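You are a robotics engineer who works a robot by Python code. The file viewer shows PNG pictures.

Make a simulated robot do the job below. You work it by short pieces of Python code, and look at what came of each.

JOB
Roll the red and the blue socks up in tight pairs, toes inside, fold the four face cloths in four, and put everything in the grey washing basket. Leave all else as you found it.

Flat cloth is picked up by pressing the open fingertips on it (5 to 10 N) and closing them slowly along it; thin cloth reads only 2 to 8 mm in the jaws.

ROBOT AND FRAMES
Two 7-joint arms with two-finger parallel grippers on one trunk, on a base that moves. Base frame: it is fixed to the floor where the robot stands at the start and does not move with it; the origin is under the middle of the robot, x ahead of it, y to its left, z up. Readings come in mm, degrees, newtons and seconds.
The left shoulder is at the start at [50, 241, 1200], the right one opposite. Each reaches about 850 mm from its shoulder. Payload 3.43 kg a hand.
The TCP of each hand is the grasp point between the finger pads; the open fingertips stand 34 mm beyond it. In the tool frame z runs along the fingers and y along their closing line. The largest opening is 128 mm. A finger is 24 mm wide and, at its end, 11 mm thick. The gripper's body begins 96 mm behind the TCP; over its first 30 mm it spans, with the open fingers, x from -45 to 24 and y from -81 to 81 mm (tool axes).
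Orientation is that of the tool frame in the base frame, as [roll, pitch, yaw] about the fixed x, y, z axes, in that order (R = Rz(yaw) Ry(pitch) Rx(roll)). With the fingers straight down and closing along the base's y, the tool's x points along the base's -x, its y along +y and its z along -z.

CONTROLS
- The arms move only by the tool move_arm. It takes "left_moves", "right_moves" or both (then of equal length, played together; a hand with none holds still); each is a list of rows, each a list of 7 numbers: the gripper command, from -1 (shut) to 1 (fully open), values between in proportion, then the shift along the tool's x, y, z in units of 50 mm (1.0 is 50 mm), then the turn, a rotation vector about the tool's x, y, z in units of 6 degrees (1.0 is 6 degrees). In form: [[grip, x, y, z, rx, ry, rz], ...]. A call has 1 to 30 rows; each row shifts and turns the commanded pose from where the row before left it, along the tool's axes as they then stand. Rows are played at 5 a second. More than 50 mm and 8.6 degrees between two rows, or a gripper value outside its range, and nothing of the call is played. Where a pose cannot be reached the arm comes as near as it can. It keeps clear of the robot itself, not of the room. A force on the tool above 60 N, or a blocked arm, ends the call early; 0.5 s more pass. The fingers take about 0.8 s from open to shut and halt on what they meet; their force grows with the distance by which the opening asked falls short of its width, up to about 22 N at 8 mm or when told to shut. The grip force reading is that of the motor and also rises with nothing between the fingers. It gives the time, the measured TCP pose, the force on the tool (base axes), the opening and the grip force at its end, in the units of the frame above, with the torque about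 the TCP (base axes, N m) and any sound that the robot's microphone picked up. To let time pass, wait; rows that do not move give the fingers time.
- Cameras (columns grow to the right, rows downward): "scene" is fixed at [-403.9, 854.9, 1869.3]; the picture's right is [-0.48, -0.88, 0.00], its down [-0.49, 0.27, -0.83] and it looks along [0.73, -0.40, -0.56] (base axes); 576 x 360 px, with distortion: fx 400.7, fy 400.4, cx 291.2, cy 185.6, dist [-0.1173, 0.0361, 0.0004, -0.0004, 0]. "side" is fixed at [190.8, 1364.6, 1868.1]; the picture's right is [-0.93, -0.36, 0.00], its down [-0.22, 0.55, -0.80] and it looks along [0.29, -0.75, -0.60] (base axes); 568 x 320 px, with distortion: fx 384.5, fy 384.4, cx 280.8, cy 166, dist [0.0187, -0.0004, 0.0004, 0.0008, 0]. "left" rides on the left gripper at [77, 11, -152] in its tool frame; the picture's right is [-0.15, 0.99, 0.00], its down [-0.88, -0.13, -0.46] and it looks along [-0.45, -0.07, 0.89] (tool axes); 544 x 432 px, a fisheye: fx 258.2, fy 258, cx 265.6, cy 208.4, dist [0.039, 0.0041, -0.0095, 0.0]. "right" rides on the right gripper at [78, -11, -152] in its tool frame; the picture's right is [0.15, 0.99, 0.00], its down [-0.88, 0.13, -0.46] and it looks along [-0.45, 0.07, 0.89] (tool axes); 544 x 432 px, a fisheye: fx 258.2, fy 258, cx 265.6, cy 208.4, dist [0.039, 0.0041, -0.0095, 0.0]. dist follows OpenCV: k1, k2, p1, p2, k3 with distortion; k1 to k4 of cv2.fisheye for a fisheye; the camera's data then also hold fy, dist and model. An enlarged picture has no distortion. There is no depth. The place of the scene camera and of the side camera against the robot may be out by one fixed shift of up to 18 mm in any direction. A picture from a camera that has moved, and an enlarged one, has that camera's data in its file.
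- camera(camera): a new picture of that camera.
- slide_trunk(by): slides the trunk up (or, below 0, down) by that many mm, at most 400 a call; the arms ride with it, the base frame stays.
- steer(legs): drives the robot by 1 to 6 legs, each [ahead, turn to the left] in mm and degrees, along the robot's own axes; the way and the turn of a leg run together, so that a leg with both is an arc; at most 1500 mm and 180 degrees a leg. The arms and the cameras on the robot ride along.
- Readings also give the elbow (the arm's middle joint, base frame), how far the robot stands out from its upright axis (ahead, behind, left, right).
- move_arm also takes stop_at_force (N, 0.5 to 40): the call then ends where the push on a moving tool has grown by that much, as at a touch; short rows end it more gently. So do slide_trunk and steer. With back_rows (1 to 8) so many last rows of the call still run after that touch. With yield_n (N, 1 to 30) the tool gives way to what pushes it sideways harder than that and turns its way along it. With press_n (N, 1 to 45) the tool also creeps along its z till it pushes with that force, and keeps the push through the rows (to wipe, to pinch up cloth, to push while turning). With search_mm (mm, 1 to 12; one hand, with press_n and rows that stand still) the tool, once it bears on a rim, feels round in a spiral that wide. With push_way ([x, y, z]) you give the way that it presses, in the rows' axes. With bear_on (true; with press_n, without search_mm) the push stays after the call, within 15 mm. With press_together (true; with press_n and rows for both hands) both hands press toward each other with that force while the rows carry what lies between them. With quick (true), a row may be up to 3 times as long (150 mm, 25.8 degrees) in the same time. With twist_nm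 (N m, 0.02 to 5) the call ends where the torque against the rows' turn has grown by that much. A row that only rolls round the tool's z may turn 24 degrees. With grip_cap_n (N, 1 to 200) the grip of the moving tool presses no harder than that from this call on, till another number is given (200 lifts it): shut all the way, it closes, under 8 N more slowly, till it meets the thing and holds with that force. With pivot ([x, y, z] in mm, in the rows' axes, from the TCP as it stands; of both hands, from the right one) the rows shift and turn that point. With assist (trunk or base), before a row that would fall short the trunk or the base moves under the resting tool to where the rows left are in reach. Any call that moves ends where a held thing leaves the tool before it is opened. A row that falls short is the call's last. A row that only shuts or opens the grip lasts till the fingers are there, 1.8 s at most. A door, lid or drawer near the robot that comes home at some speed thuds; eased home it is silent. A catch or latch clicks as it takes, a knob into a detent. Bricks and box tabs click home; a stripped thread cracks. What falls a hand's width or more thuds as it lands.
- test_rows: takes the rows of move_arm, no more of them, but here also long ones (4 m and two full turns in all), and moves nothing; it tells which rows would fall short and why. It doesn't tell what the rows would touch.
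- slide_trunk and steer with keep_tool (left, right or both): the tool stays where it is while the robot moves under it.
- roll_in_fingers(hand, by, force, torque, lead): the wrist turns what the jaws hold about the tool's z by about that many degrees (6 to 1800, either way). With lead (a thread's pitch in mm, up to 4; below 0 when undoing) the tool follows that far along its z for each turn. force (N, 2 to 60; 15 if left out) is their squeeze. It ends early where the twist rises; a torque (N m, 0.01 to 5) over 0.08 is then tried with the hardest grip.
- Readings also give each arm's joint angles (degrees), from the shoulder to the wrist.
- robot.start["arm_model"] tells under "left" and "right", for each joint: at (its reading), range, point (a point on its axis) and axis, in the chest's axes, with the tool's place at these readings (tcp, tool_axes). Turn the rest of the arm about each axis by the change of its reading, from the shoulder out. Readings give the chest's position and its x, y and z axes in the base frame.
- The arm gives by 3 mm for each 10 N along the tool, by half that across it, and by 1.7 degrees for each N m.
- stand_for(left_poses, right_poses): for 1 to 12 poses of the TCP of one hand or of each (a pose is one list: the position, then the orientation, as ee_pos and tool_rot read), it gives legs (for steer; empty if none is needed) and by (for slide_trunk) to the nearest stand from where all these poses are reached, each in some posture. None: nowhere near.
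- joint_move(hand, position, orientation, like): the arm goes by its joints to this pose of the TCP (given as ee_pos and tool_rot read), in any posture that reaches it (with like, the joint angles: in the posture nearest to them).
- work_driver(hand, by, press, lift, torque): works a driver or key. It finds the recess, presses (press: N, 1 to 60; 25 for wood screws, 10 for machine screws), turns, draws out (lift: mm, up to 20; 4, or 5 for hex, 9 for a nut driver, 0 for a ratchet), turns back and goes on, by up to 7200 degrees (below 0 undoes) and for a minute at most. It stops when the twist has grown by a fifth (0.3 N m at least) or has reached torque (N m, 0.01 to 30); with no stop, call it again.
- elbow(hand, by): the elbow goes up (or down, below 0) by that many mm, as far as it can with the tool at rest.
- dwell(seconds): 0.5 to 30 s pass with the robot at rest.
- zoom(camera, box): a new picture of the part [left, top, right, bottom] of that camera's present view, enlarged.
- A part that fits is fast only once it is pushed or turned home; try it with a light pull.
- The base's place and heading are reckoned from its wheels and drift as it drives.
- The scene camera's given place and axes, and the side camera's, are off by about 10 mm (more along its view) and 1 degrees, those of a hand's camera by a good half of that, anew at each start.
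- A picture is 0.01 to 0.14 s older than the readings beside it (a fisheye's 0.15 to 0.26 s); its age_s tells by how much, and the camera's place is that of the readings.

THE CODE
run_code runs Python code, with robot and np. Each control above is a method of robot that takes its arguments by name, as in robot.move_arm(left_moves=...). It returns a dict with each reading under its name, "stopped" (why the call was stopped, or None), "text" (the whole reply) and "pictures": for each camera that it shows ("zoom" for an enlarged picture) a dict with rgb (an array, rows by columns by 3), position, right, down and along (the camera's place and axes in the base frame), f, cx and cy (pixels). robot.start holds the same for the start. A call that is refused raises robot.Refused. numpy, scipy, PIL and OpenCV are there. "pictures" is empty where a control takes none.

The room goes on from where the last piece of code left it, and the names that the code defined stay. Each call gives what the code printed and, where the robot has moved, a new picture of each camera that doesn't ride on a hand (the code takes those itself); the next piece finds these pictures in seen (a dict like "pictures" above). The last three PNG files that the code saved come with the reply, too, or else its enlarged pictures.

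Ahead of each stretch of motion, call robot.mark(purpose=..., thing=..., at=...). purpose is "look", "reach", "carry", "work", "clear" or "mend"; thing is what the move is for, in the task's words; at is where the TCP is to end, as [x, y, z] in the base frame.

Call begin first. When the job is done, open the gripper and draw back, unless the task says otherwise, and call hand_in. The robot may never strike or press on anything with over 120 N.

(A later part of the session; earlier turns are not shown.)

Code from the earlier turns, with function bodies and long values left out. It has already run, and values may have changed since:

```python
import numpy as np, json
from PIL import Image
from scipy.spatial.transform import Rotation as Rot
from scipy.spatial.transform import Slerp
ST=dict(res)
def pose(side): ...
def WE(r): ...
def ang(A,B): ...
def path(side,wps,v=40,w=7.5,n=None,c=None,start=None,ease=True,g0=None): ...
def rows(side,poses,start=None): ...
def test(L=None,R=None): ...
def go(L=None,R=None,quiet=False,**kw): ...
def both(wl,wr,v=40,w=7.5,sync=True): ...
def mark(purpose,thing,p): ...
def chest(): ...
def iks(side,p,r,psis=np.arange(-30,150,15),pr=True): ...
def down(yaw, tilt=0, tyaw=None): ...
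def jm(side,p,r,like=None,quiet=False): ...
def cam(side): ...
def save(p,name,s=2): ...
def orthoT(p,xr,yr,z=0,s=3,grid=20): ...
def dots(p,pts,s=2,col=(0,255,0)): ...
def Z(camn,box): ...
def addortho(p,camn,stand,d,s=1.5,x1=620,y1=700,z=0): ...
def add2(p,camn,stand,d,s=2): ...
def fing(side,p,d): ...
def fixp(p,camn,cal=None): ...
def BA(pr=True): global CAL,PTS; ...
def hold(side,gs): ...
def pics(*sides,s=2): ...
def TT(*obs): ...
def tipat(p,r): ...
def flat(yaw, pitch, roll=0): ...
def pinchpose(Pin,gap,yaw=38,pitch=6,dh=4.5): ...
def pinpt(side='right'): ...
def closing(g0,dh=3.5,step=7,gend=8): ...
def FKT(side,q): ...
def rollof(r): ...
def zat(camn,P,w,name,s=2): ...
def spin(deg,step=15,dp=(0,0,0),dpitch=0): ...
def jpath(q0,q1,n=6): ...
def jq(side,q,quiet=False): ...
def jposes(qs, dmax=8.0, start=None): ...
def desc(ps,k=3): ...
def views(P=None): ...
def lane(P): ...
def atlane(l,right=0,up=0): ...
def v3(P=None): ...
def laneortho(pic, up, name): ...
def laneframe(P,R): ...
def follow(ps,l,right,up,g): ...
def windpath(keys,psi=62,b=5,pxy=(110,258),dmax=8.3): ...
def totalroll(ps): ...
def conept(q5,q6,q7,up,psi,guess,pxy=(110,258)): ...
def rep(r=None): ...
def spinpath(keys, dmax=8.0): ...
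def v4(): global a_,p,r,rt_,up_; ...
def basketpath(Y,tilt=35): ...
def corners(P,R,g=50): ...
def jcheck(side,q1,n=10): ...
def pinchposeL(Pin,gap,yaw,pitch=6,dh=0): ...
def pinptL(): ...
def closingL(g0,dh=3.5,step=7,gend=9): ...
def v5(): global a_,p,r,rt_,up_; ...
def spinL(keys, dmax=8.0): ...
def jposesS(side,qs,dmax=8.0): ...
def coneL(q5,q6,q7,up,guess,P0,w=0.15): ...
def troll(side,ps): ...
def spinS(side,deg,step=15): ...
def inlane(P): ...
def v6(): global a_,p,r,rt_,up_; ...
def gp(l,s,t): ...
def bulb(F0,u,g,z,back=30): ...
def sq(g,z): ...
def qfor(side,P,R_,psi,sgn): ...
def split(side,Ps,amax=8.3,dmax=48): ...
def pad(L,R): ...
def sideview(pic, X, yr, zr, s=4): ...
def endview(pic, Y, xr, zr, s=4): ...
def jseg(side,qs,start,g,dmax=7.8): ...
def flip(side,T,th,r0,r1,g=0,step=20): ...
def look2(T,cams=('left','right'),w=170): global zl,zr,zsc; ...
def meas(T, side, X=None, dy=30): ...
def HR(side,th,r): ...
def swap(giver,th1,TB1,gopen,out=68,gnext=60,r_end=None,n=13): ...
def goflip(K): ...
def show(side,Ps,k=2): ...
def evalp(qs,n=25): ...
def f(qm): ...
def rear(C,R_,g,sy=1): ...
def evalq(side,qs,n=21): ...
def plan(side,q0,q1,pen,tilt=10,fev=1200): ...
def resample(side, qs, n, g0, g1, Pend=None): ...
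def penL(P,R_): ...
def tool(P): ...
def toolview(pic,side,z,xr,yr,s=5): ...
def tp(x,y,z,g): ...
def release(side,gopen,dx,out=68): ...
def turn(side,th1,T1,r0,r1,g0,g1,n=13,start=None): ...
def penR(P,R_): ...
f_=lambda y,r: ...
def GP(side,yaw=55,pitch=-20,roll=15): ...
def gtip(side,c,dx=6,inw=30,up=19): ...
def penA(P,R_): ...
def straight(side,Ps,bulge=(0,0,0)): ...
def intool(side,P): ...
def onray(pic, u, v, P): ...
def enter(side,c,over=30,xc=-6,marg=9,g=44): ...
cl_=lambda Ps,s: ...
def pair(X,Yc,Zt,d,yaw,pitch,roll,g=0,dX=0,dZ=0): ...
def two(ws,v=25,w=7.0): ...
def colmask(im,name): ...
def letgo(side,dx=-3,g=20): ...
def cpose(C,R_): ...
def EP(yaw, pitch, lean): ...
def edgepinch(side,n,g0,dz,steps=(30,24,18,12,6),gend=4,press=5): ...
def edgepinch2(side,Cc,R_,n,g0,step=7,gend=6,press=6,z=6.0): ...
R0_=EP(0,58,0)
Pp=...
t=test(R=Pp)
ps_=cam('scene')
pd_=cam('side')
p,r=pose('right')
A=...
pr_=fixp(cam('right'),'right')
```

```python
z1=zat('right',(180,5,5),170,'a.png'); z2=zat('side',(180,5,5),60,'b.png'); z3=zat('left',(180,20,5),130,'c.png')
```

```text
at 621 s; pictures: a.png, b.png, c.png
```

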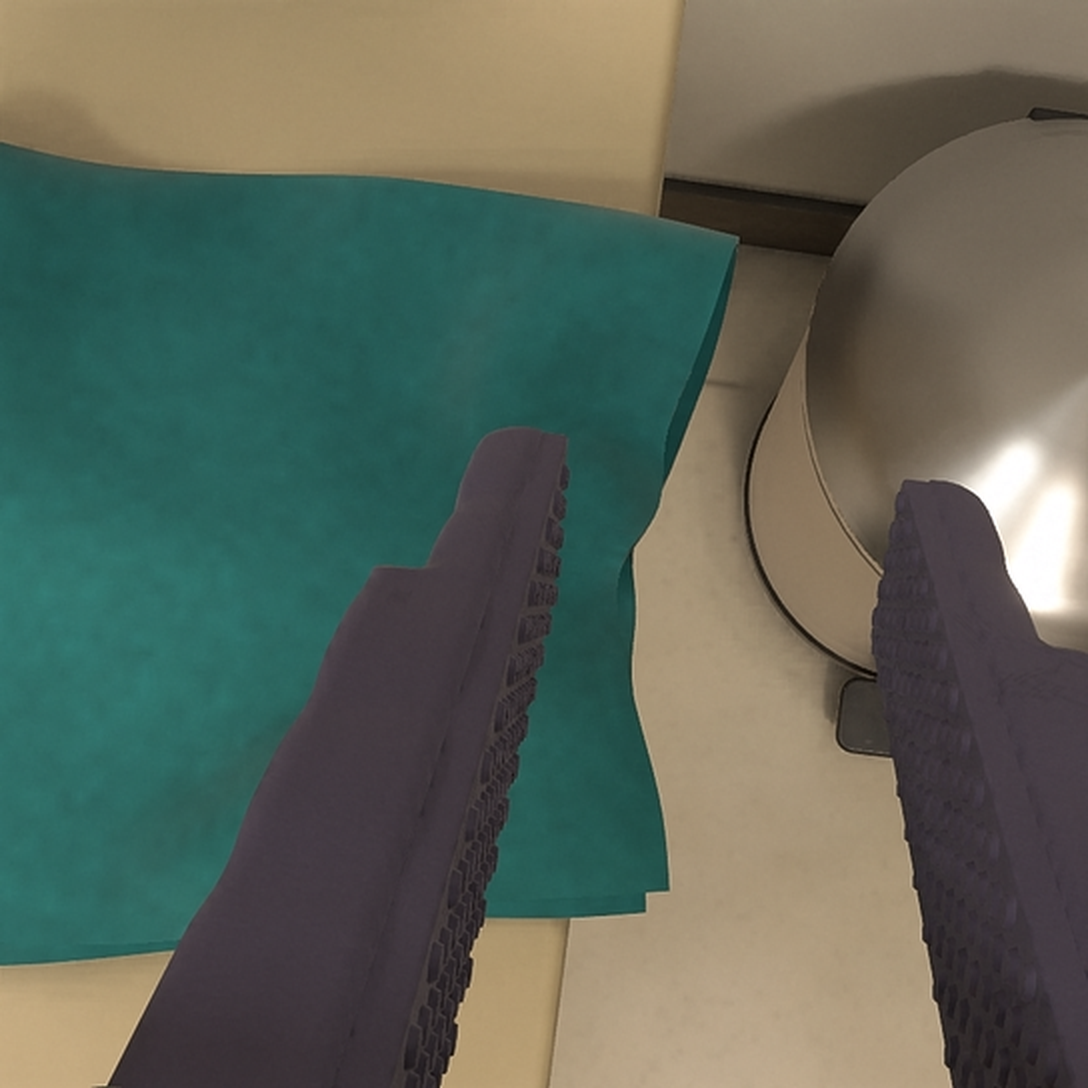

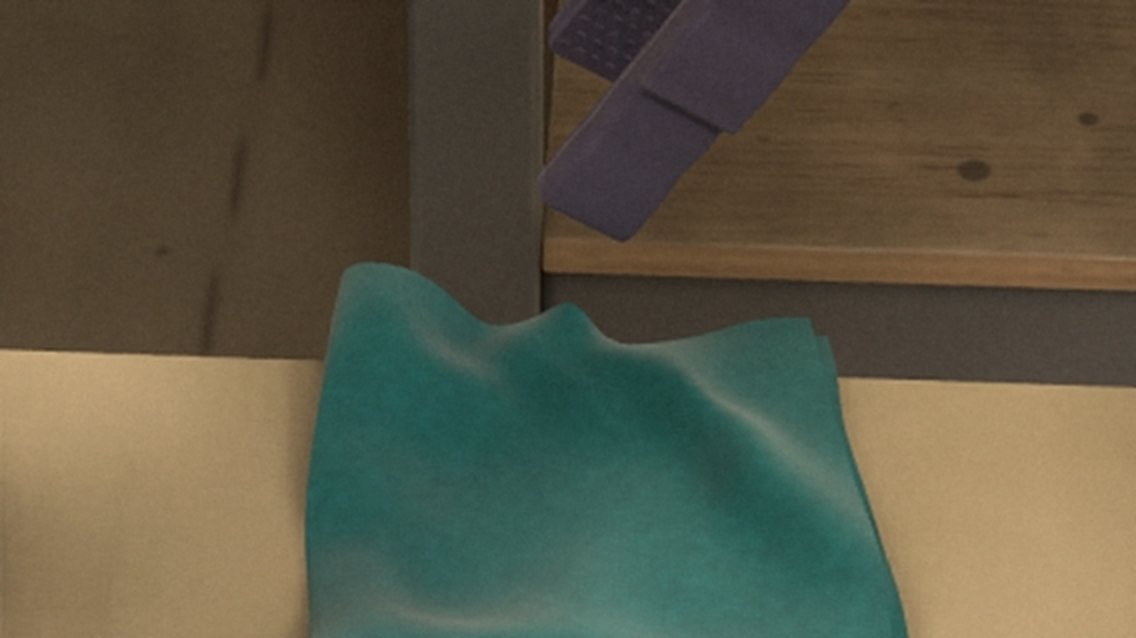

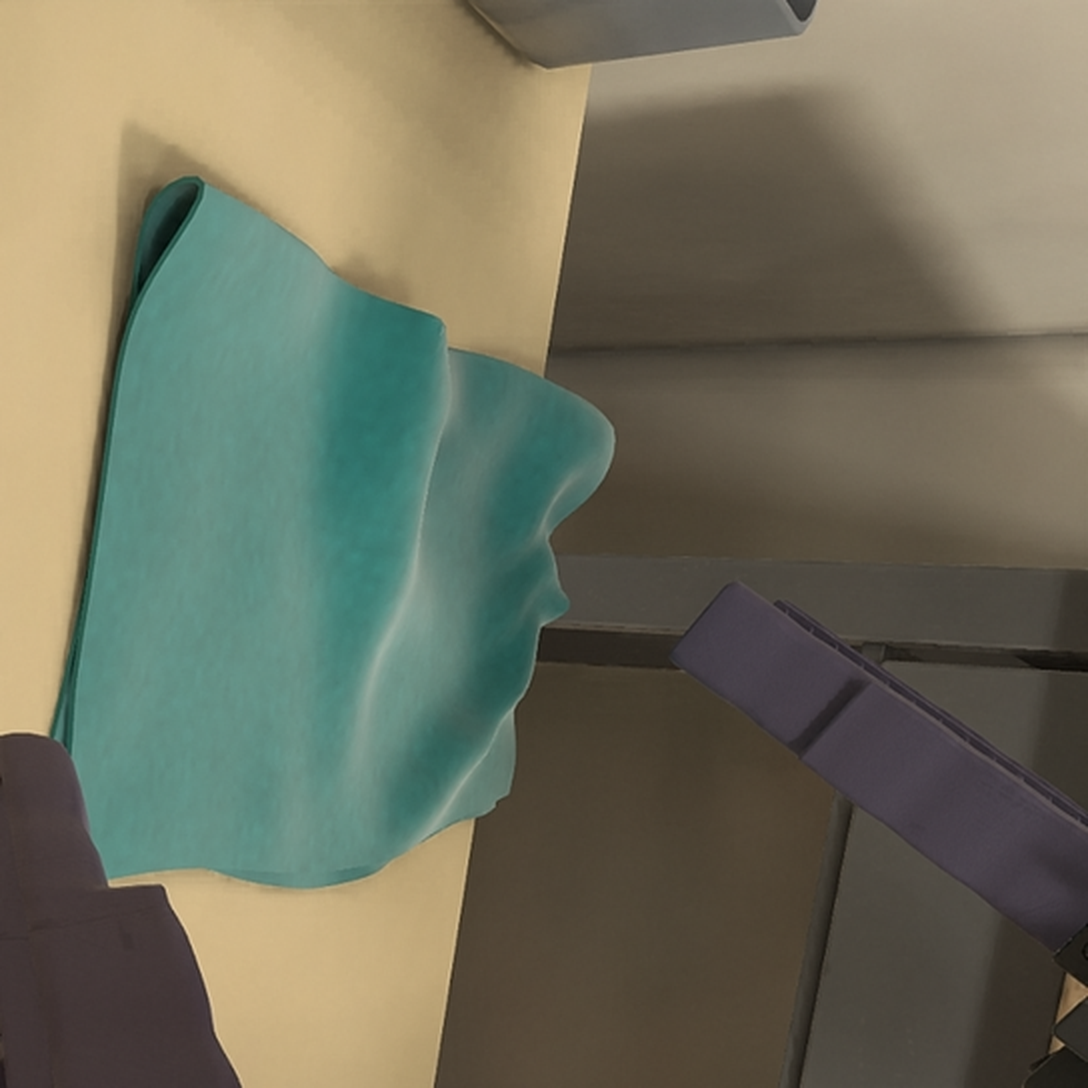

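```python
print('peak',TT((z1,615,590),(z3,569,603)),TT((z1,615,590),(z2,567,304)))
print('near corner top',TT((z1,668,889),(z3,507,797)),TT((z1,668,889),(z2,811,319)))
print('near corner bottom',TT((z1,645,911),(z3,494,810)))
print('far top',TT((z1,733,262),(z3,615,440)))
print('valley1',TT((z1,665,450),(z3,549,538)), TT((z1,665,450),(z2,497,326)))
print('valley2',TT((z1,635,700),(z2,630,345)))
```

```text
peak (array([178.8,  -2.7,  22.4]), [4.9, 4.9]) (array([178.7,  -3. ,   7.1]), [3.2, 3.2])
near corner top (array([128. , -17.6,   8.7]), [0.1, 0.1]) (array([125.9, -18.4,  -8.2]), [0.6, 0.6])
near corner bottom (array([123.7, -14.4,   6.6]), [0.1, 0.1])
far top (array([229.2, -14.8,  24. ]), [1.2, 1.2])
valley1 (array([200.6,  -8. ,  12.2]), [1.6, 1.6]) (array([200.3,  -7.9,  -4.2]), [1.9, 1.9])
valley2 (array([162.9,  -8.5,  -9.7]), [4.5, 4.5])
at 621 s; pictures: none, as the robot has not moved
```

```python
R3=flat(48,0,-90); print(R3.round(2))
tipS=np.array([181,4,18.])-62*R3[:,2]; PS=tipat(tipS,R3); print(tipS,PS)
so=iks('right',PS,R3)
so=iks('right',tipat([186,10,16],R3),R3)
print(np.array(ST['right_joint angles']))
```

```text
[[ 0.74  0.    0.67]
 [-0.67 -0.    0.74]
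 [ 0.   -1.    0.  ]]
[139.51 -42.07  18.  ] [116.76 -67.34  18.  ]
right [116.76 -67.34  18.  ]
    -30 [  14.    7.   66.   69.   77. -111.  171.] elb [-175.   19.   82.] m 1
    -30 [  14.    7.   66.   69. -103.  111.   -9.] elb [-175.   19.   82.] m 4
    -15 [   7.   11.   54.   69.   89. -103.  172.] elb [-210.   -2.   79.] m 0
    -15 [  7.  11.  54.  69. -91. 103.  -8.] elb [-210.   -2.   79.] m 12
    0 [  0.  17.  43.  69. 101. -94. 171.] elb [-241.  -28.   84.] m 1
    0 [  0.  17.  43.  69. -79.  94.  -9.] elb [-241.  -28.   84.] m 21
    15 [ -5.  23.  33.  69. 114. -86. 168.] elb [-265.  -58.   96.] m 4
    15 [ -5.  23.  33.  69. -66.  86. -12.] elb [-265.  -58.   96.] m 29
    30 [ -9.  31.  22.  69. 127. -79. 164.] elb [-282.  -91.  115.] m 8
    30 [ -9.  31.  22.  69. -53.  79. -16.] elb [-282.  -91.  115.] m 36
    45 [-12.  39.  11.  69. 140. -72. 158.] elb [-289. -123.  139.] m 14
    45 [-12.  39.  11.  69. -40.  72. -22.] elb [-289. -123.  139.] m 43
    60 [-13.  47.  -0.  69. 155. -68. 150.] elb [-286. -152.  166.] m 9
    60 [-13.  47.  -0.  69. -25.  68. -30.] elb [-286. -152.  166.] m 47
    75 [-12.  55. -14.  69.  -9.  65. -39.] elb [-275. -177.  196.] m 50
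    90 [ -5.  63. -32.  69.   8.  65. -48.] elb [-254. -196.  225.] m 50
    105 [   9.   69.  -58.   69. -156.  -67.  123.] elb [-226. -208.  253.] m 8
    105 [  9.  69. -58.  69.  24.  67. -57.] elb [-226. -208.  253.] m 48
    120 [  33.   71.  -93.   69. -141.  -72.  115.] elb [-193. -211.  276.] m 23
    120 [ 33.  71. -93.  69.  39.  72. -65.] elb [-193. -211.  276.] m 43
    135 [  56.   68. -127.   69. -128.  -78.  109.] elb [-156. -206.  293.] m 20
    135 [  56.   68. -127.   69.   52.   78.  -71.] elb [-156. -206.  293.] m 20
right [163.25 -15.27  16.  ]
    -30 [  15.    2.   58.   71.   76. -103.  171.] elb [-167.   47.   81.] m 1
    -30 [  15.    2.   58.   71. -104.  103.   -9.] elb [-167.   47.   81.] m 12
    -15 [  8.   8.  46.  71. -91.  94.  -8.] elb [-200.   21.   76.] m 21
    0 [  3.  14.  35.  71. 101. -85. 172.] elb [-227.  -11.   79.] m 0
    0 [  3.  14.  35.  71. -79.  85.  -8.] elb [-227.  -11.   79.] m 30
    15 [ -2.  22.  24.  71. 113. -77. 169.] elb [-248.  -46.   91.] m 3
    15 [ -2.  22.  24.  71. -67.  77. -11.] elb [-248.  -46.   91.] m 38
    30 [ -5.  30.  13.  71. 127. -69. 164.] elb [-259.  -82.  108.] m 8
    30 [ -5.  30.  13.  71. -53.  69. -16.] elb [-259.  -82.  108.] m 46
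    45 [ -6.  38.   1.  71. 142. -63. 157.] elb [-262. -117.  132.] m 15
    45 [ -6.  38.   1.  71. -38.  63. -23.] elb [-262. -117.  132.] m 52
    60 [ -5.  47. -12.  71. 158. -58. 149.] elb [-255. -148.  160.] m 6
    60 [ -5.  47. -12.  71. -22.  58. -31.] elb [-255. -148.  160.] m 57
    75 [  0.  55. -28.  71.  -4.  56. -42.] elb [-239. -173.  190.] m 59
    90 [ 10.  62. -49.  71.  14.  57. -52.] elb [-216. -190.  220.] m 58
    105 [  27.   65.  -77.   71. -149.  -60.  118.] elb [-186. -198.  248.] m 15
    105 [ 27.  65. -77.  71.  31.  60. -62.] elb [-186. -198.  248.] m 55
    120 [  48.   65. -108.   71. -133.  -66.  111.] elb [-151. -197.  273.] m 31
    120 [  48.   65. -108.   71.   47.   66.  -69.] elb [-151. -197.  273.] m 39
    135 [  64.   61. -135.   71. -119.  -73.  105.] elb [-115. -187.  291.] m 12
    135 [  64.   61. -135.   71.   61.   73.  -75.] elb [-115. -187.  291.] m 12
[  39.4   75.1  -51.9  124.2 -130.3   65.5   51.4]
at 621 s; pictures: none, as the robot has not moved
```

```python
p,r=pose('right'); t0=p+34*r[:,2]
tipS=np.array([181,4,18.])-56*R3[:,2]
sl=Slerp([0,1],Rot.from_matrix([r,R3])); Rm=sl(.55).as_matrix()
wp=[(tipat((t0+tipS)/2+[0,-14,8],Rm),Rm,46),(tipat(tipS,R3),R3,50)]
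A=path('right',wp,v=30,w=7.5); show('right',A,2); t=test(R=A)
```

```text
[177. -21.  60.] z [ 0.53  0.05 -0.84] x [ 0.85 -0.03  0.53] minZ 52.0 maxX 187.0 maxY 48.0
[173. -32.  58.] z [ 0.55  0.24 -0.8 ] x [ 0.83 -0.18  0.52] minZ 40.0 maxX 183.0 maxY 13.0
[168. -40.  53.] z [ 0.58  0.41 -0.71] x [ 0.82 -0.32  0.48] minZ 29.0 maxX 179.0 maxY -5.0
[163. -42.  49.] z [ 0.6   0.55 -0.58] x [ 0.8  -0.44  0.4 ] minZ 18.0 maxX 173.0 maxY -11.0
[157. -40.  43.] z [ 0.62  0.66 -0.42] x [ 0.78 -0.55  0.3 ] minZ 9.0 maxX 168.0 maxY -15.0
[151. -38.  34.] z [ 0.65  0.73 -0.24] x [ 0.76 -0.62  0.18] minZ -11.0 maxX 161.0 maxY -20.0
[145. -38.  21.] z [ 0.66  0.75 -0.05] x [ 0.75 -0.66  0.04] minZ -48.0 maxX 154.0 maxY -27.0
test 14 rows: every row is in reach
at 621 s; pictures: scene, side
```

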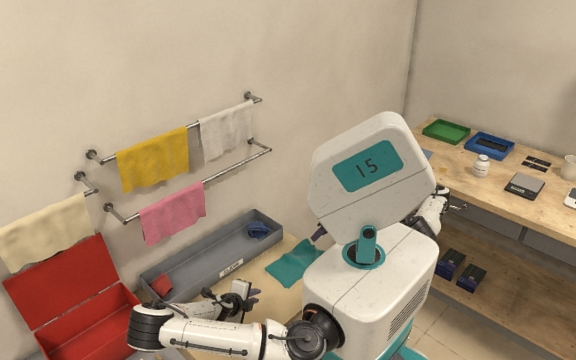

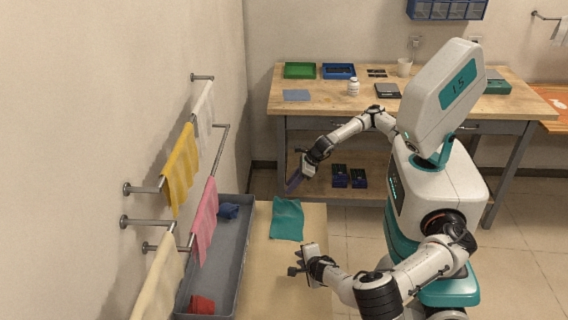

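```python
mark('reach','teal face cloth',tipat(tipS,R3))
go(R=A)
pr_=fixp(cam('right'),'right'); save(pr_,'a.png')
z4=zat('right',(180,-5,12),130,'b.png')
im=endview(z4,-5,(110,260),(-30,60),s=7); (im if isinstance(im,Image.Image) else Image.fromarray(im)).save('c.png')
```

```text
L p [110.4 383.9  94.5] z [ 0.29 -0.72 -0.63] x [0.93 0.38 0.  ] F [-2.8  0.5  0.6] gap 20.1 gf 0.1 q [ 110.   44. -144.  122.  -28.   -5.   23.]
R p [120.4 -62.7  18.4] z [0.67 0.74 0.  ] x [ 0.74 -0.67  0.01] F [ 4.7 -1.4 -3. ] gap 48.3 gf 0.1 q [ 20.  71. -74.  70.  32.  68. -62.]
t 624.4 stopped None chestz 1130.5 {}
at 624 s; pictures: scene, side, a.png, b.png, c.png
```

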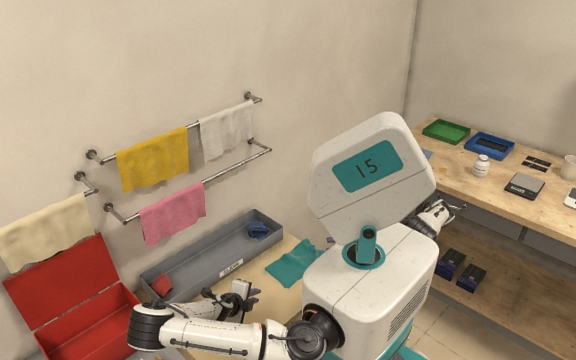

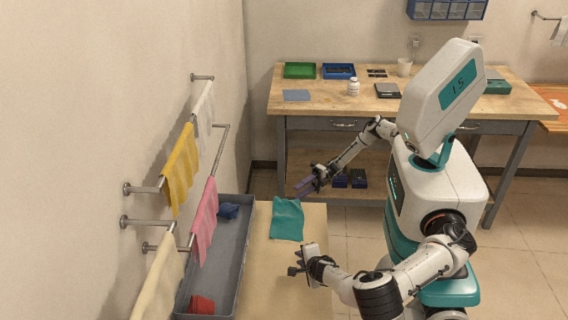

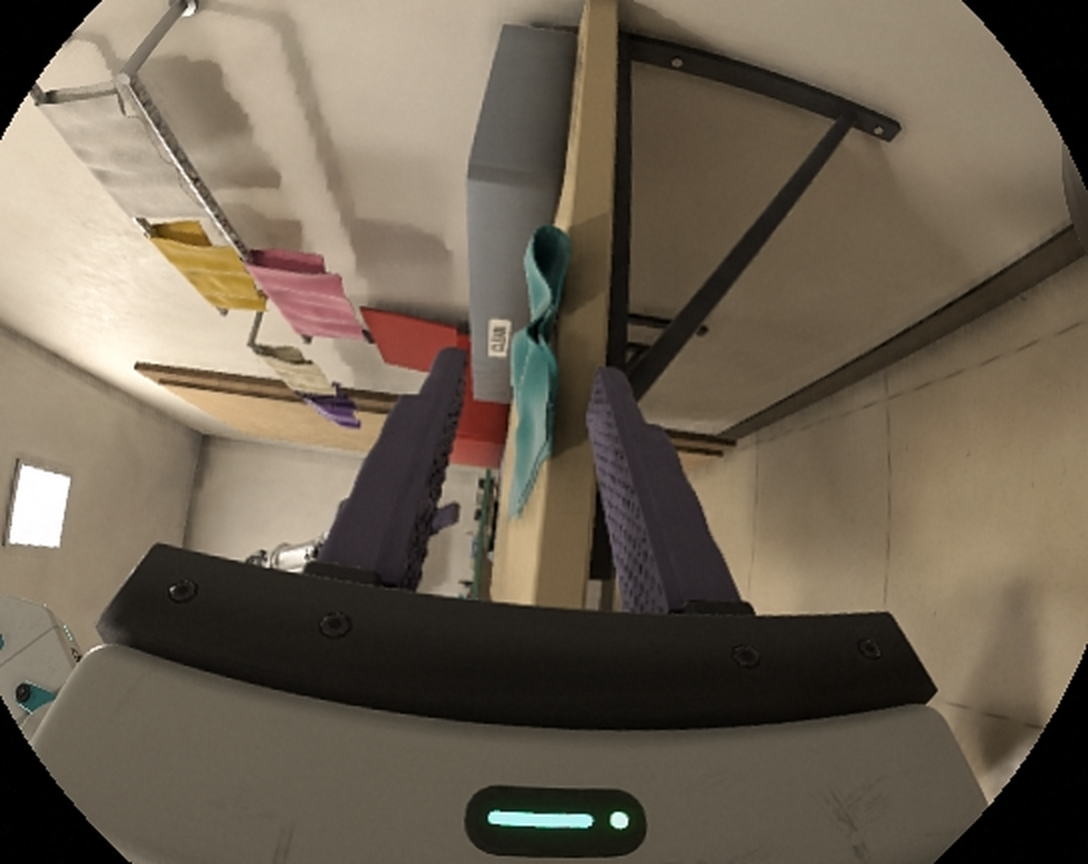

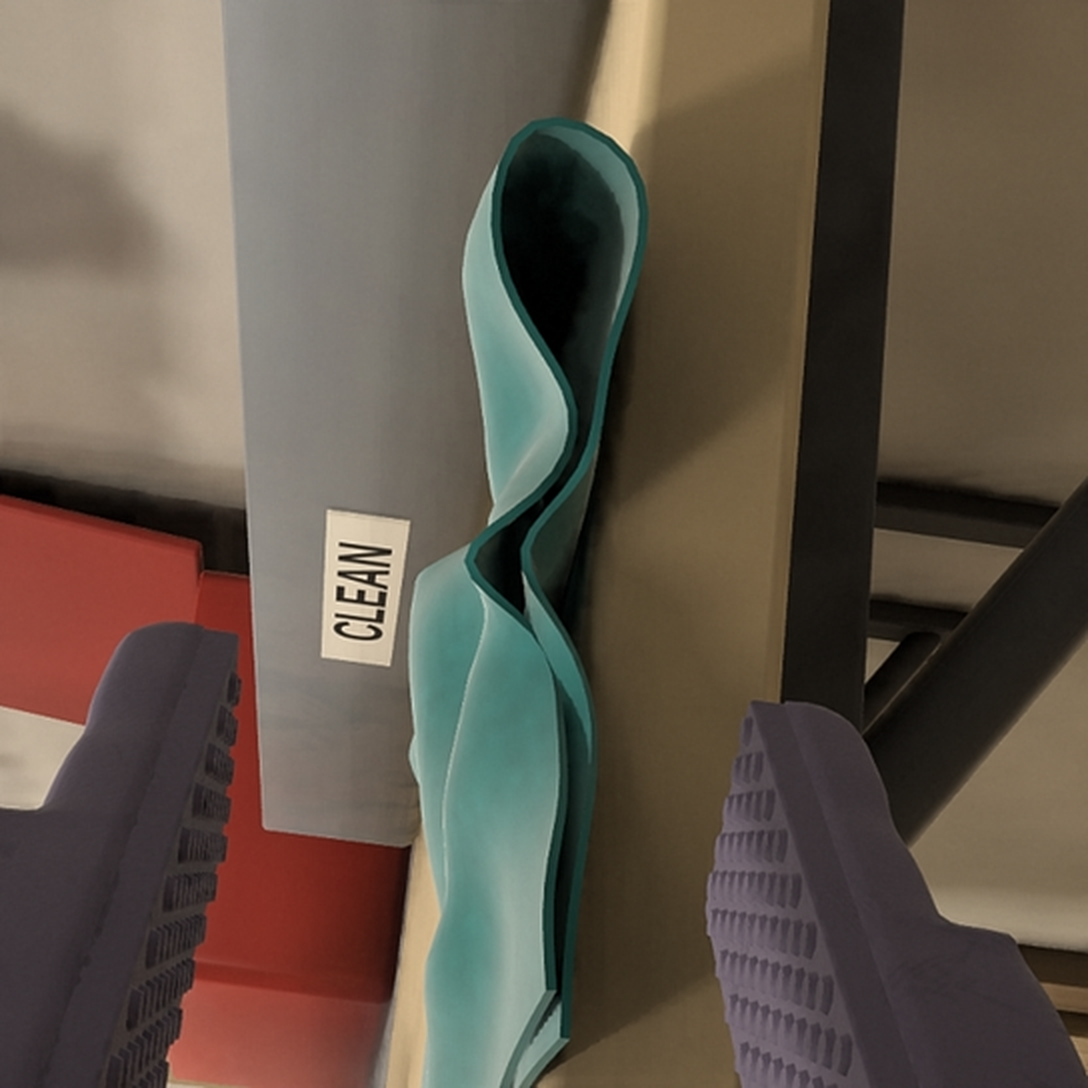

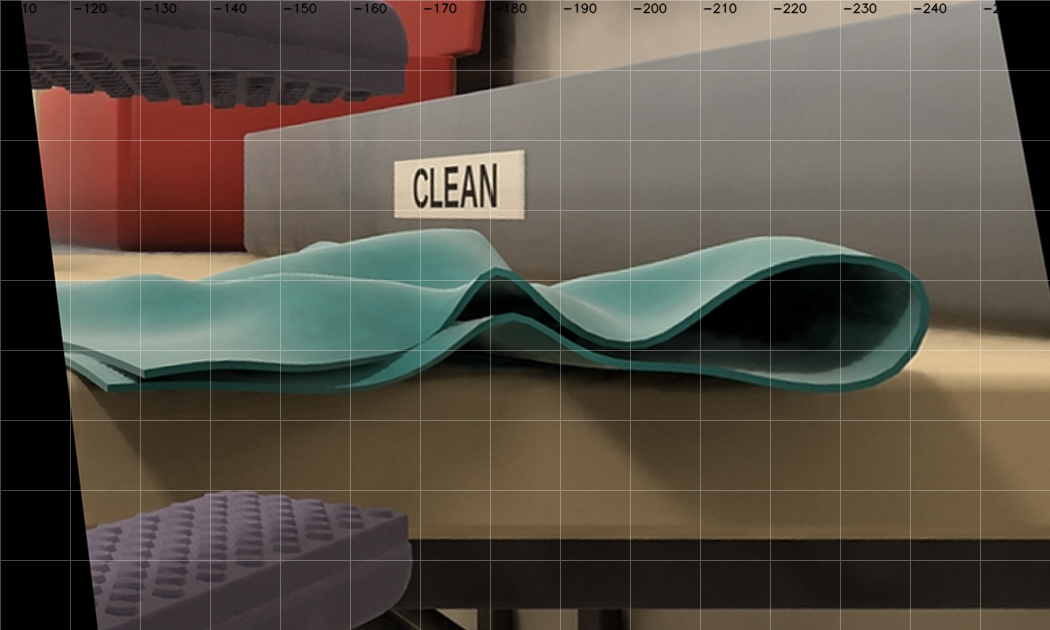

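```python
def lc(C,zt,g,R_=None):
    # pose from the lower finger's leading corner (X,Y) and the height of its pad
    R_=R3 if R_ is None else R_
    return (tipat(np.array([C[0],C[1],zt+g/2])+12*R_[:,0],R_),R_,g)
mark('reach','teal face cloth',lc((184,17),20,34)[0])
A=path('right',[lc((147,-7),-4,44),lc((151,-3.0),3,40),lc((152,-2.6),12,36),lc((153,-2.4),19.5,34)],v=8)
show('right',A,1)
r_=go(R=A,stop_at_force=8)
z4=zat('right',(170,-5,12),150,'b.png')
im=endview(z4,-5,(110,260),(-30,60),s=7); (im if isinstance(im,Image.Image) else Image.fromarray(im)).save('c.png')
```

```text
[145. -33.  18.] z [ 0.67  0.74 -0.  ] x [ 0.74 -0.67  0.01] minZ -57.0 maxX 154.0 maxY -25.0
[149. -26.  18.] z [ 0.67  0.74 -0.  ] x [ 0.74 -0.67  0.  ] minZ -57.0 maxX 158.0 maxY -18.0
[153. -19.  18.] z [ 0.67  0.74 -0.  ] x [ 0.74 -0.67  0.  ] minZ -57.0 maxX 162.0 maxY -11.0
[157. -14.  18.] z [ 0.67  0.74 -0.  ] x [ 0.74 -0.67  0.  ] minZ -57.0 maxX 166.0 maxY -6.0
[160. -11.  25.] z [ 0.67  0.74 -0.  ] x [ 0.74 -0.67  0.  ] minZ -50.0 maxX 169.0 maxY -3.0
[161. -11.  33.] z [ 0.67  0.74 -0.  ] x [ 0.74 -0.67  0.  ] minZ -42.0 maxX 170.0 maxY -3.0
[162. -10.  36.] z [ 0.67  0.74 -0.  ] x [ 0.74 -0.67  0.  ] minZ -39.0 maxX 171.0 maxY -2.0
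L p [110.4 383.9  94.4] z [ 0.29 -0.72 -0.63] x [0.93 0.38 0.  ] F [-2.7  0.5  0.9] gap 20.1 gf 0.1 q [ 110.   44. -144.  122.  -28.   -5.   23.]
R p [139.4 -36.2  36.2] z [0.67 0.74 0.  ] x [ 0.74 -0.67 -0.01] F [ 4.5 -0.8 -5.5] gap 35.4 gf 0.0 q [ 23.  72. -73.  76.  31.  62. -61.]
t 626.8 stopped None chestz 1130.5 {}
at 627 s; pictures: scene, side, b.png, c.png
```

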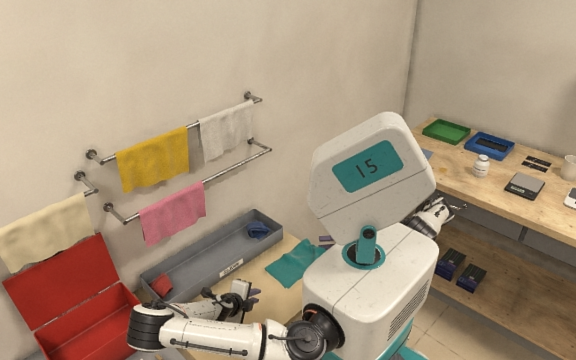

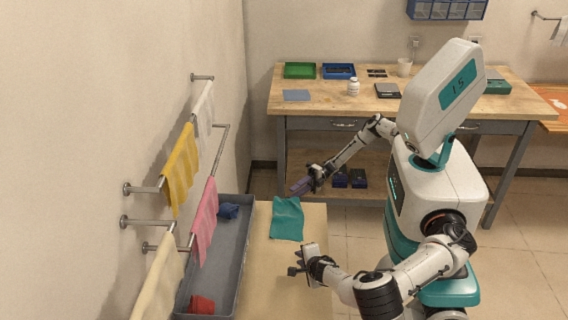

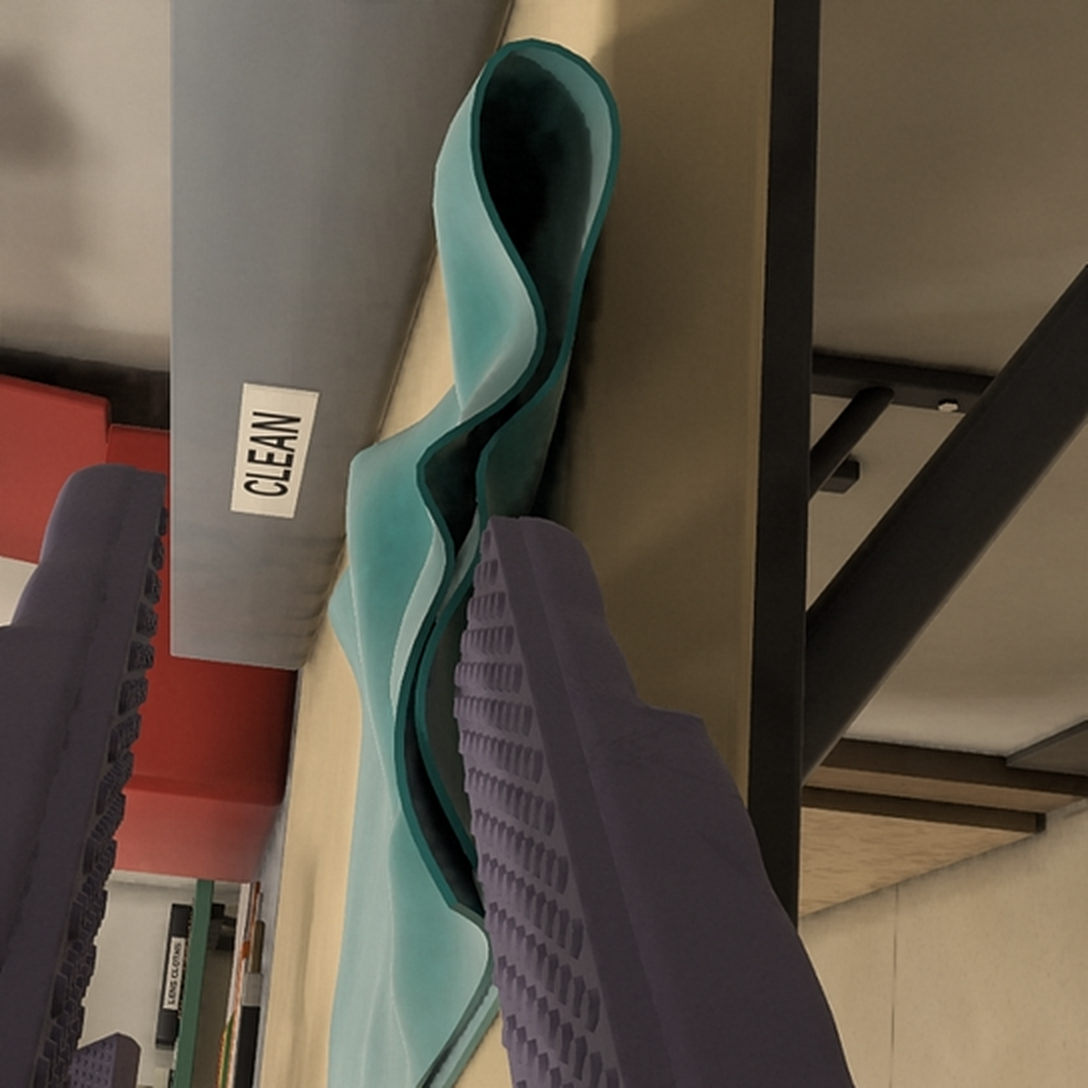

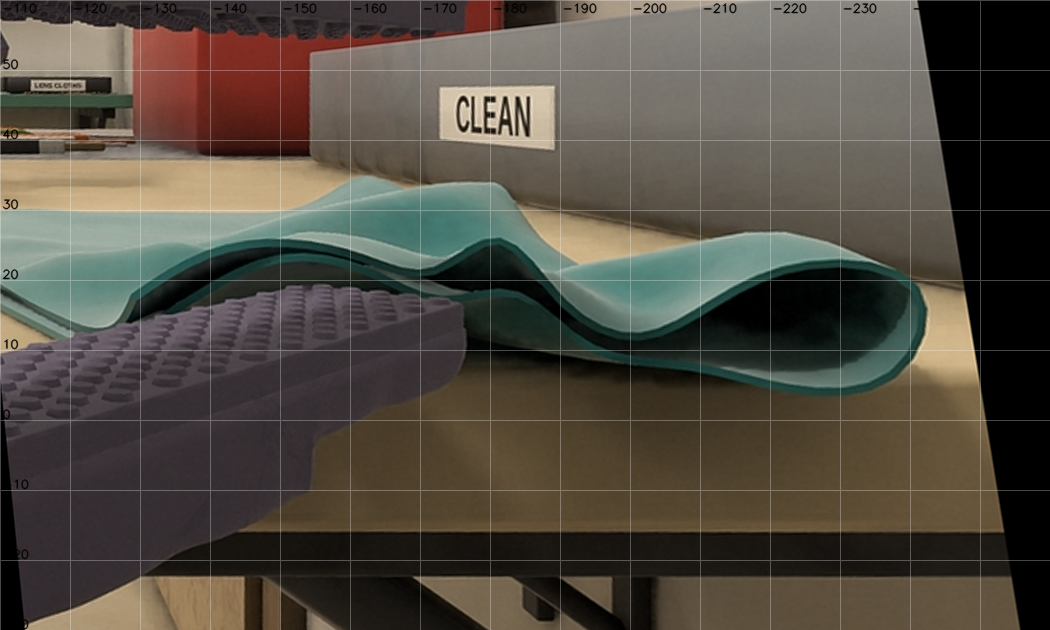

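```python
A=path('right',[lc((159,5),20,32),lc((170,11),20,28),lc((181,14),20,24)],v=9)
r_=go(R=A)
z4=zat('right',(185,0,16),150,'b.png')
im=endview(z4,-5,(110,260),(-30,60),s=7); (im if isinstance(im,Image.Image) else Image.fromarray(im)).save('c.png')
zat('side',(180,5,5),60,'a.png')
```

```text
L p [110.5 383.9  94.5] z [ 0.29 -0.72 -0.63] x [0.93 0.38 0.  ] F [-2.8  0.4  0.7] gap 20.1 gf 0.1 q [ 110.   44. -144.  122.  -28.   -5.   23.]
R p [167.4 -19.1  31.9] z [ 0.67  0.75 -0.  ] x [ 0.75 -0.67  0.  ] F [ 4.6 -2.2 -4.7] gap 25.2 gf 0.1 q [ 26.  67. -72.  74.  28.  58. -59.]
t 628.3 stopped None chestz 1130.5 {}
at 628 s; pictures: scene, side, b.png, c.png, a.png
```

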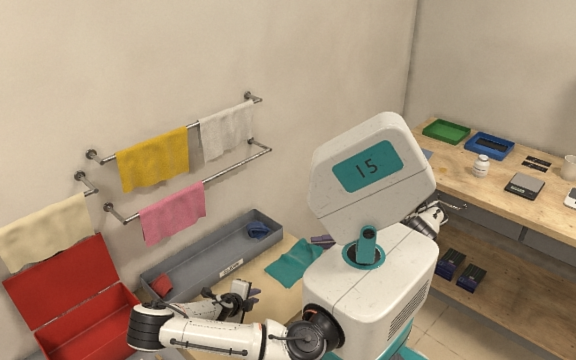

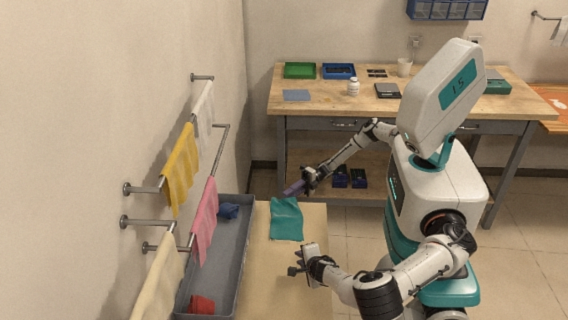

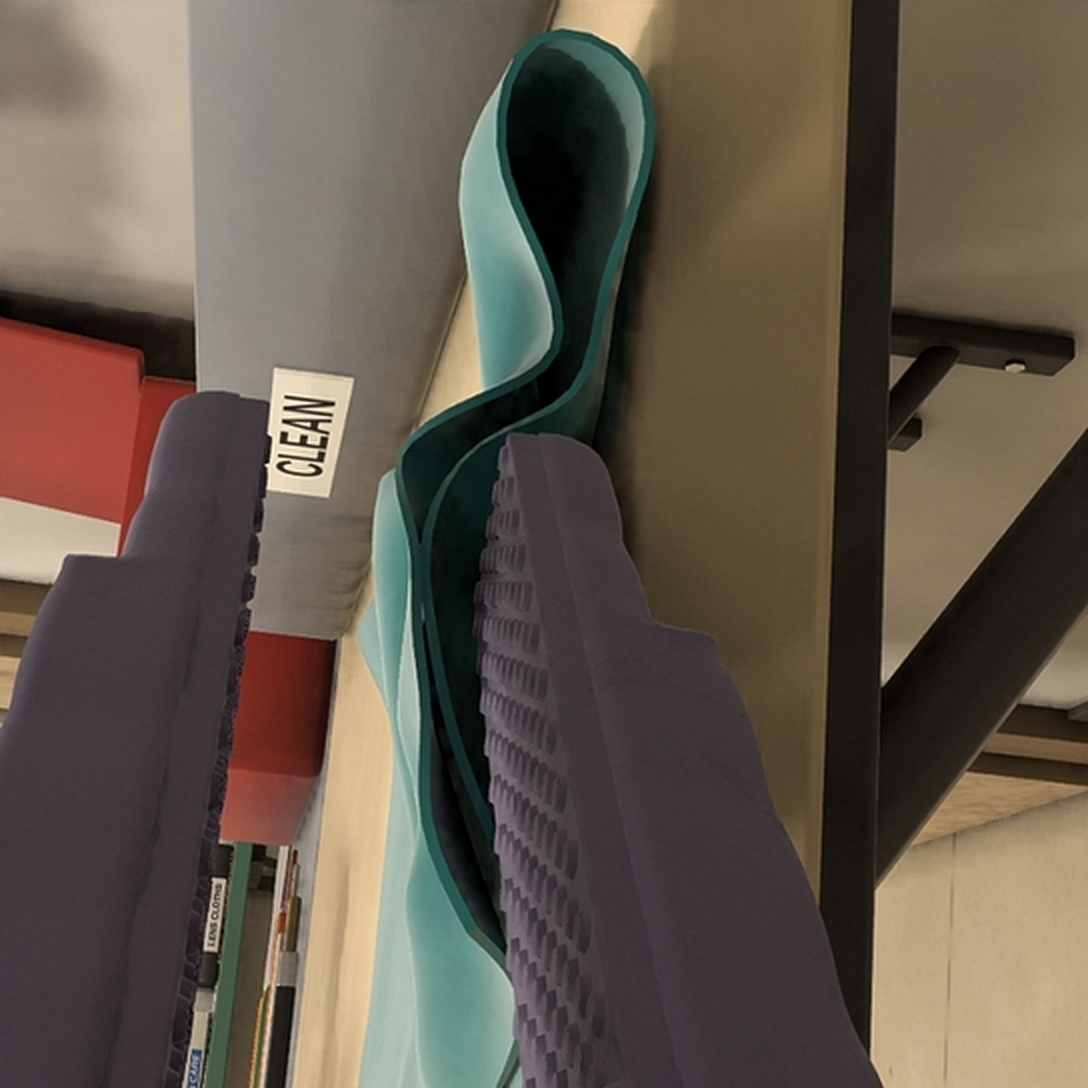

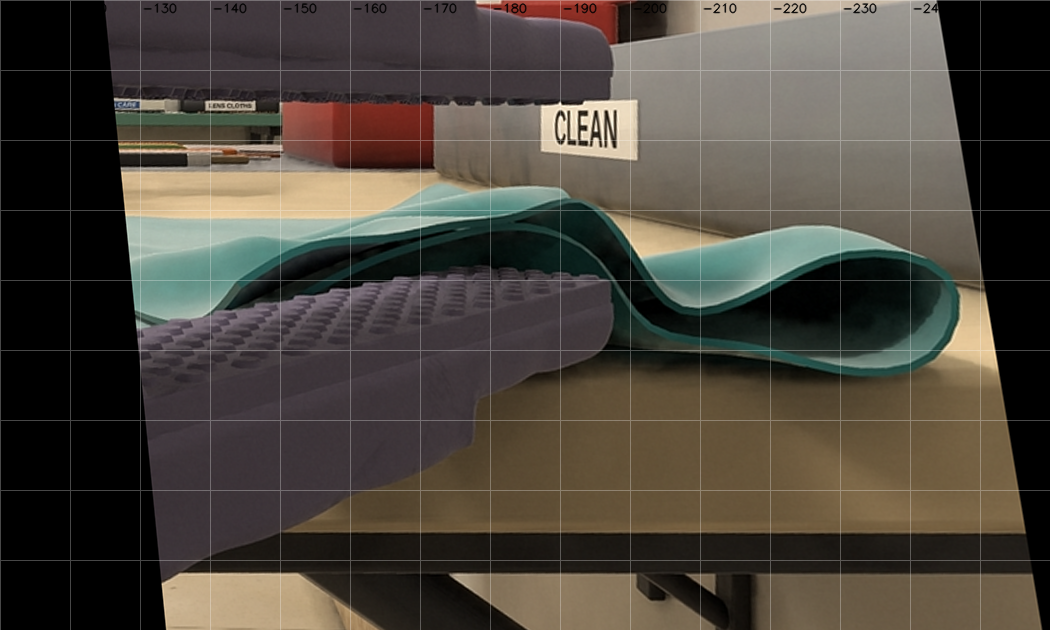

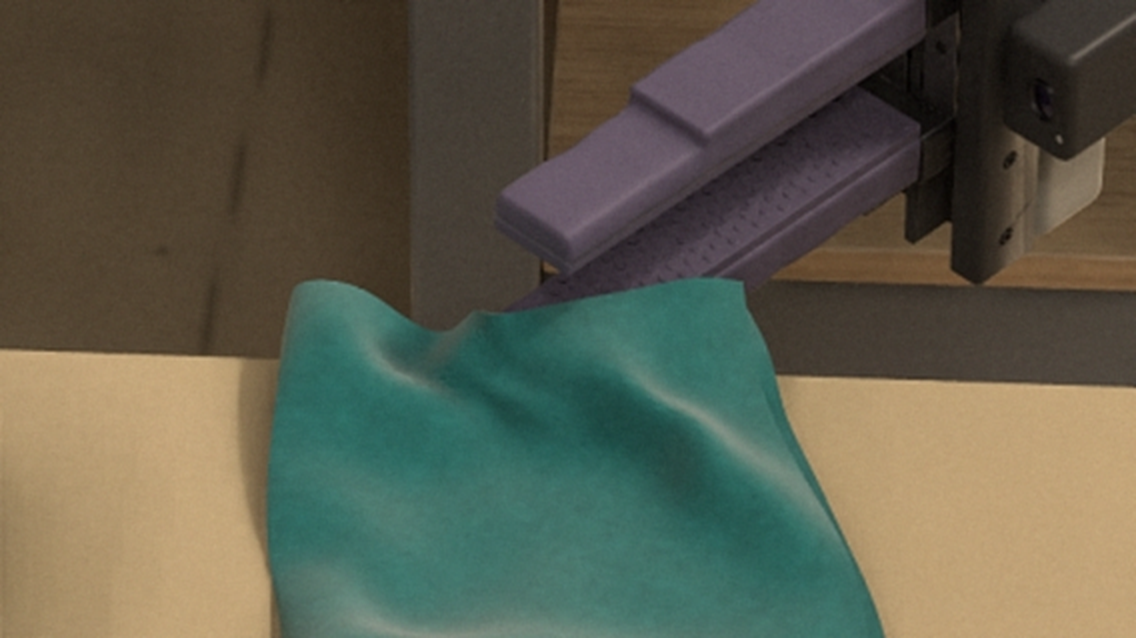

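```python
z3=zat('left',(185,5,20),70,'a.png')
z2=zat('scene',(185,5,20),60,'c.png')
```

```text
at 628 s; pictures: a.png, c.png
```

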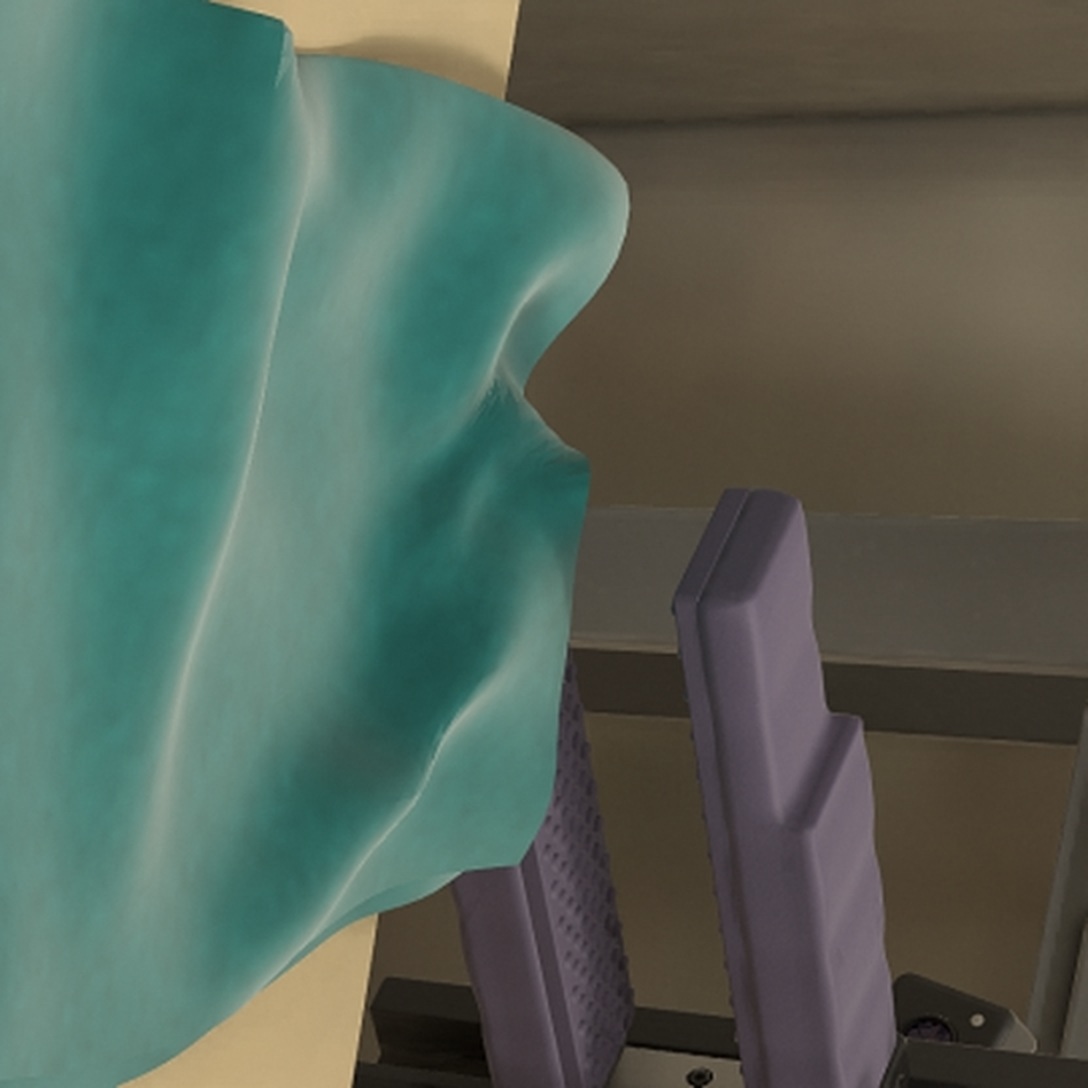

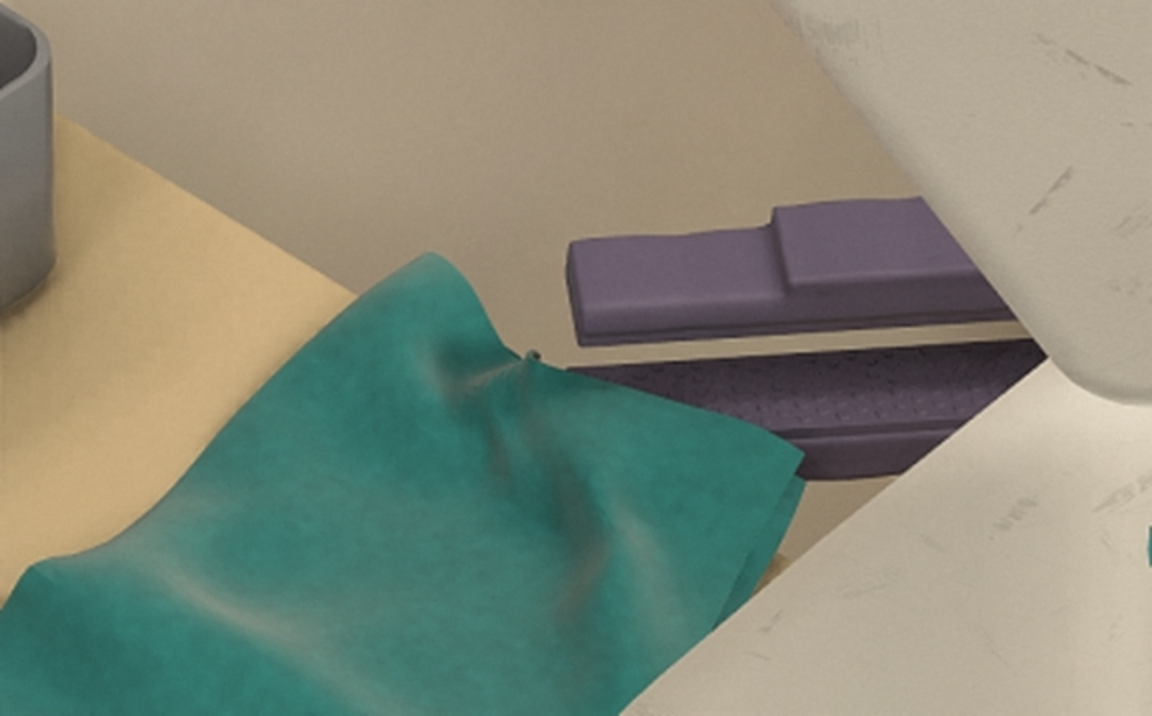

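```python
print('peak',TT((z4,399,462),(z3,587,462)))
print('near corner',TT((z4,470,935),(z3,520,864)))
print('upper finger far corner',TT((z4,269,402),(z3,724,489)), lc((181,14),20,24)[0]+34*R3[:,2]+12*R3[:,0])
print('valley',TT((z4,556,330),(z3,524,395)))
print('loop',TT((z4,503,100),(z3,629,195)))
```

```text
peak (array([200.1,  14.2,  31.1]), [1.6, 1.6])
near corner (array([143.2, -17.4,  21.4]), [0.8, 0.8])
upper finger far corner (array([199.1,  -0.6,  46.7]), [0.9, 0.9]) [198.84  -2.06  32.  ]
valley (array([212.1,  -1.1,  15.8]), [0.9, 0.9])
loop (array([240.3,  -1.2,  25.2]), [2.1, 2.1])
at 628 s; pictures: none, as the robot has not moved
```

```python
mark('work','teal face cloth',lc((166,-18),10,0)[0])
p,r=pose('right')
A=[(p+[0,0,-2],R3,12),(p+[0,0,-5],R3,0),(p+[0,0,-6],R3,0),(p+[0,0,-6],R3,0)]
r_=go(R=A)
```

```text
L p [110.4 383.9  94.4] z [ 0.29 -0.72 -0.63] x [0.93 0.38 0.  ] F [-2.9  0.5  0.7] gap 20.1 gf 0.0 q [ 110.   44. -144.  122.  -28.   -5.   23.]
R p [167.7 -19.5  26.1] z [ 0.67  0.74 -0.  ] x [ 0.74 -0.67  0.  ] F [ 5.3 -0.4 -3.9] gap 2.7 gf 21.9 q [ 26.  66. -72.  72.  28.  59. -59.]
t 629.2 stopped None chestz 1130.5 {}
at 629 s; pictures: scene, side
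```

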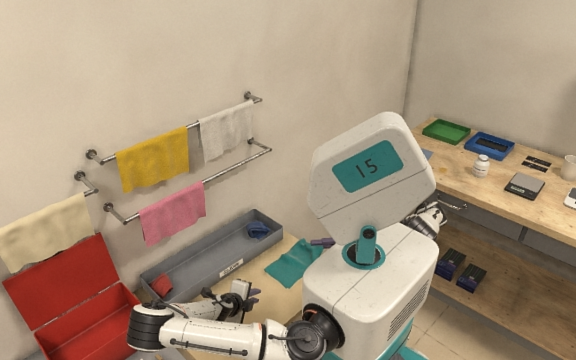

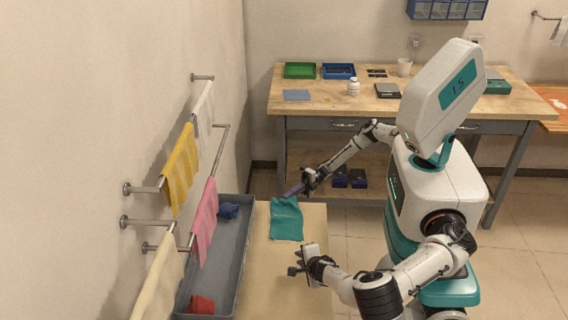

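```python
z4=zat('right',(185,0,22),170,'b.png')
z2=zat('scene',(185,25,20),70,'c.png'); zat('side',(180,45,5),80,'a.png')
```

```text
at 629 s; pictures: b.png, c.png, a.png
```

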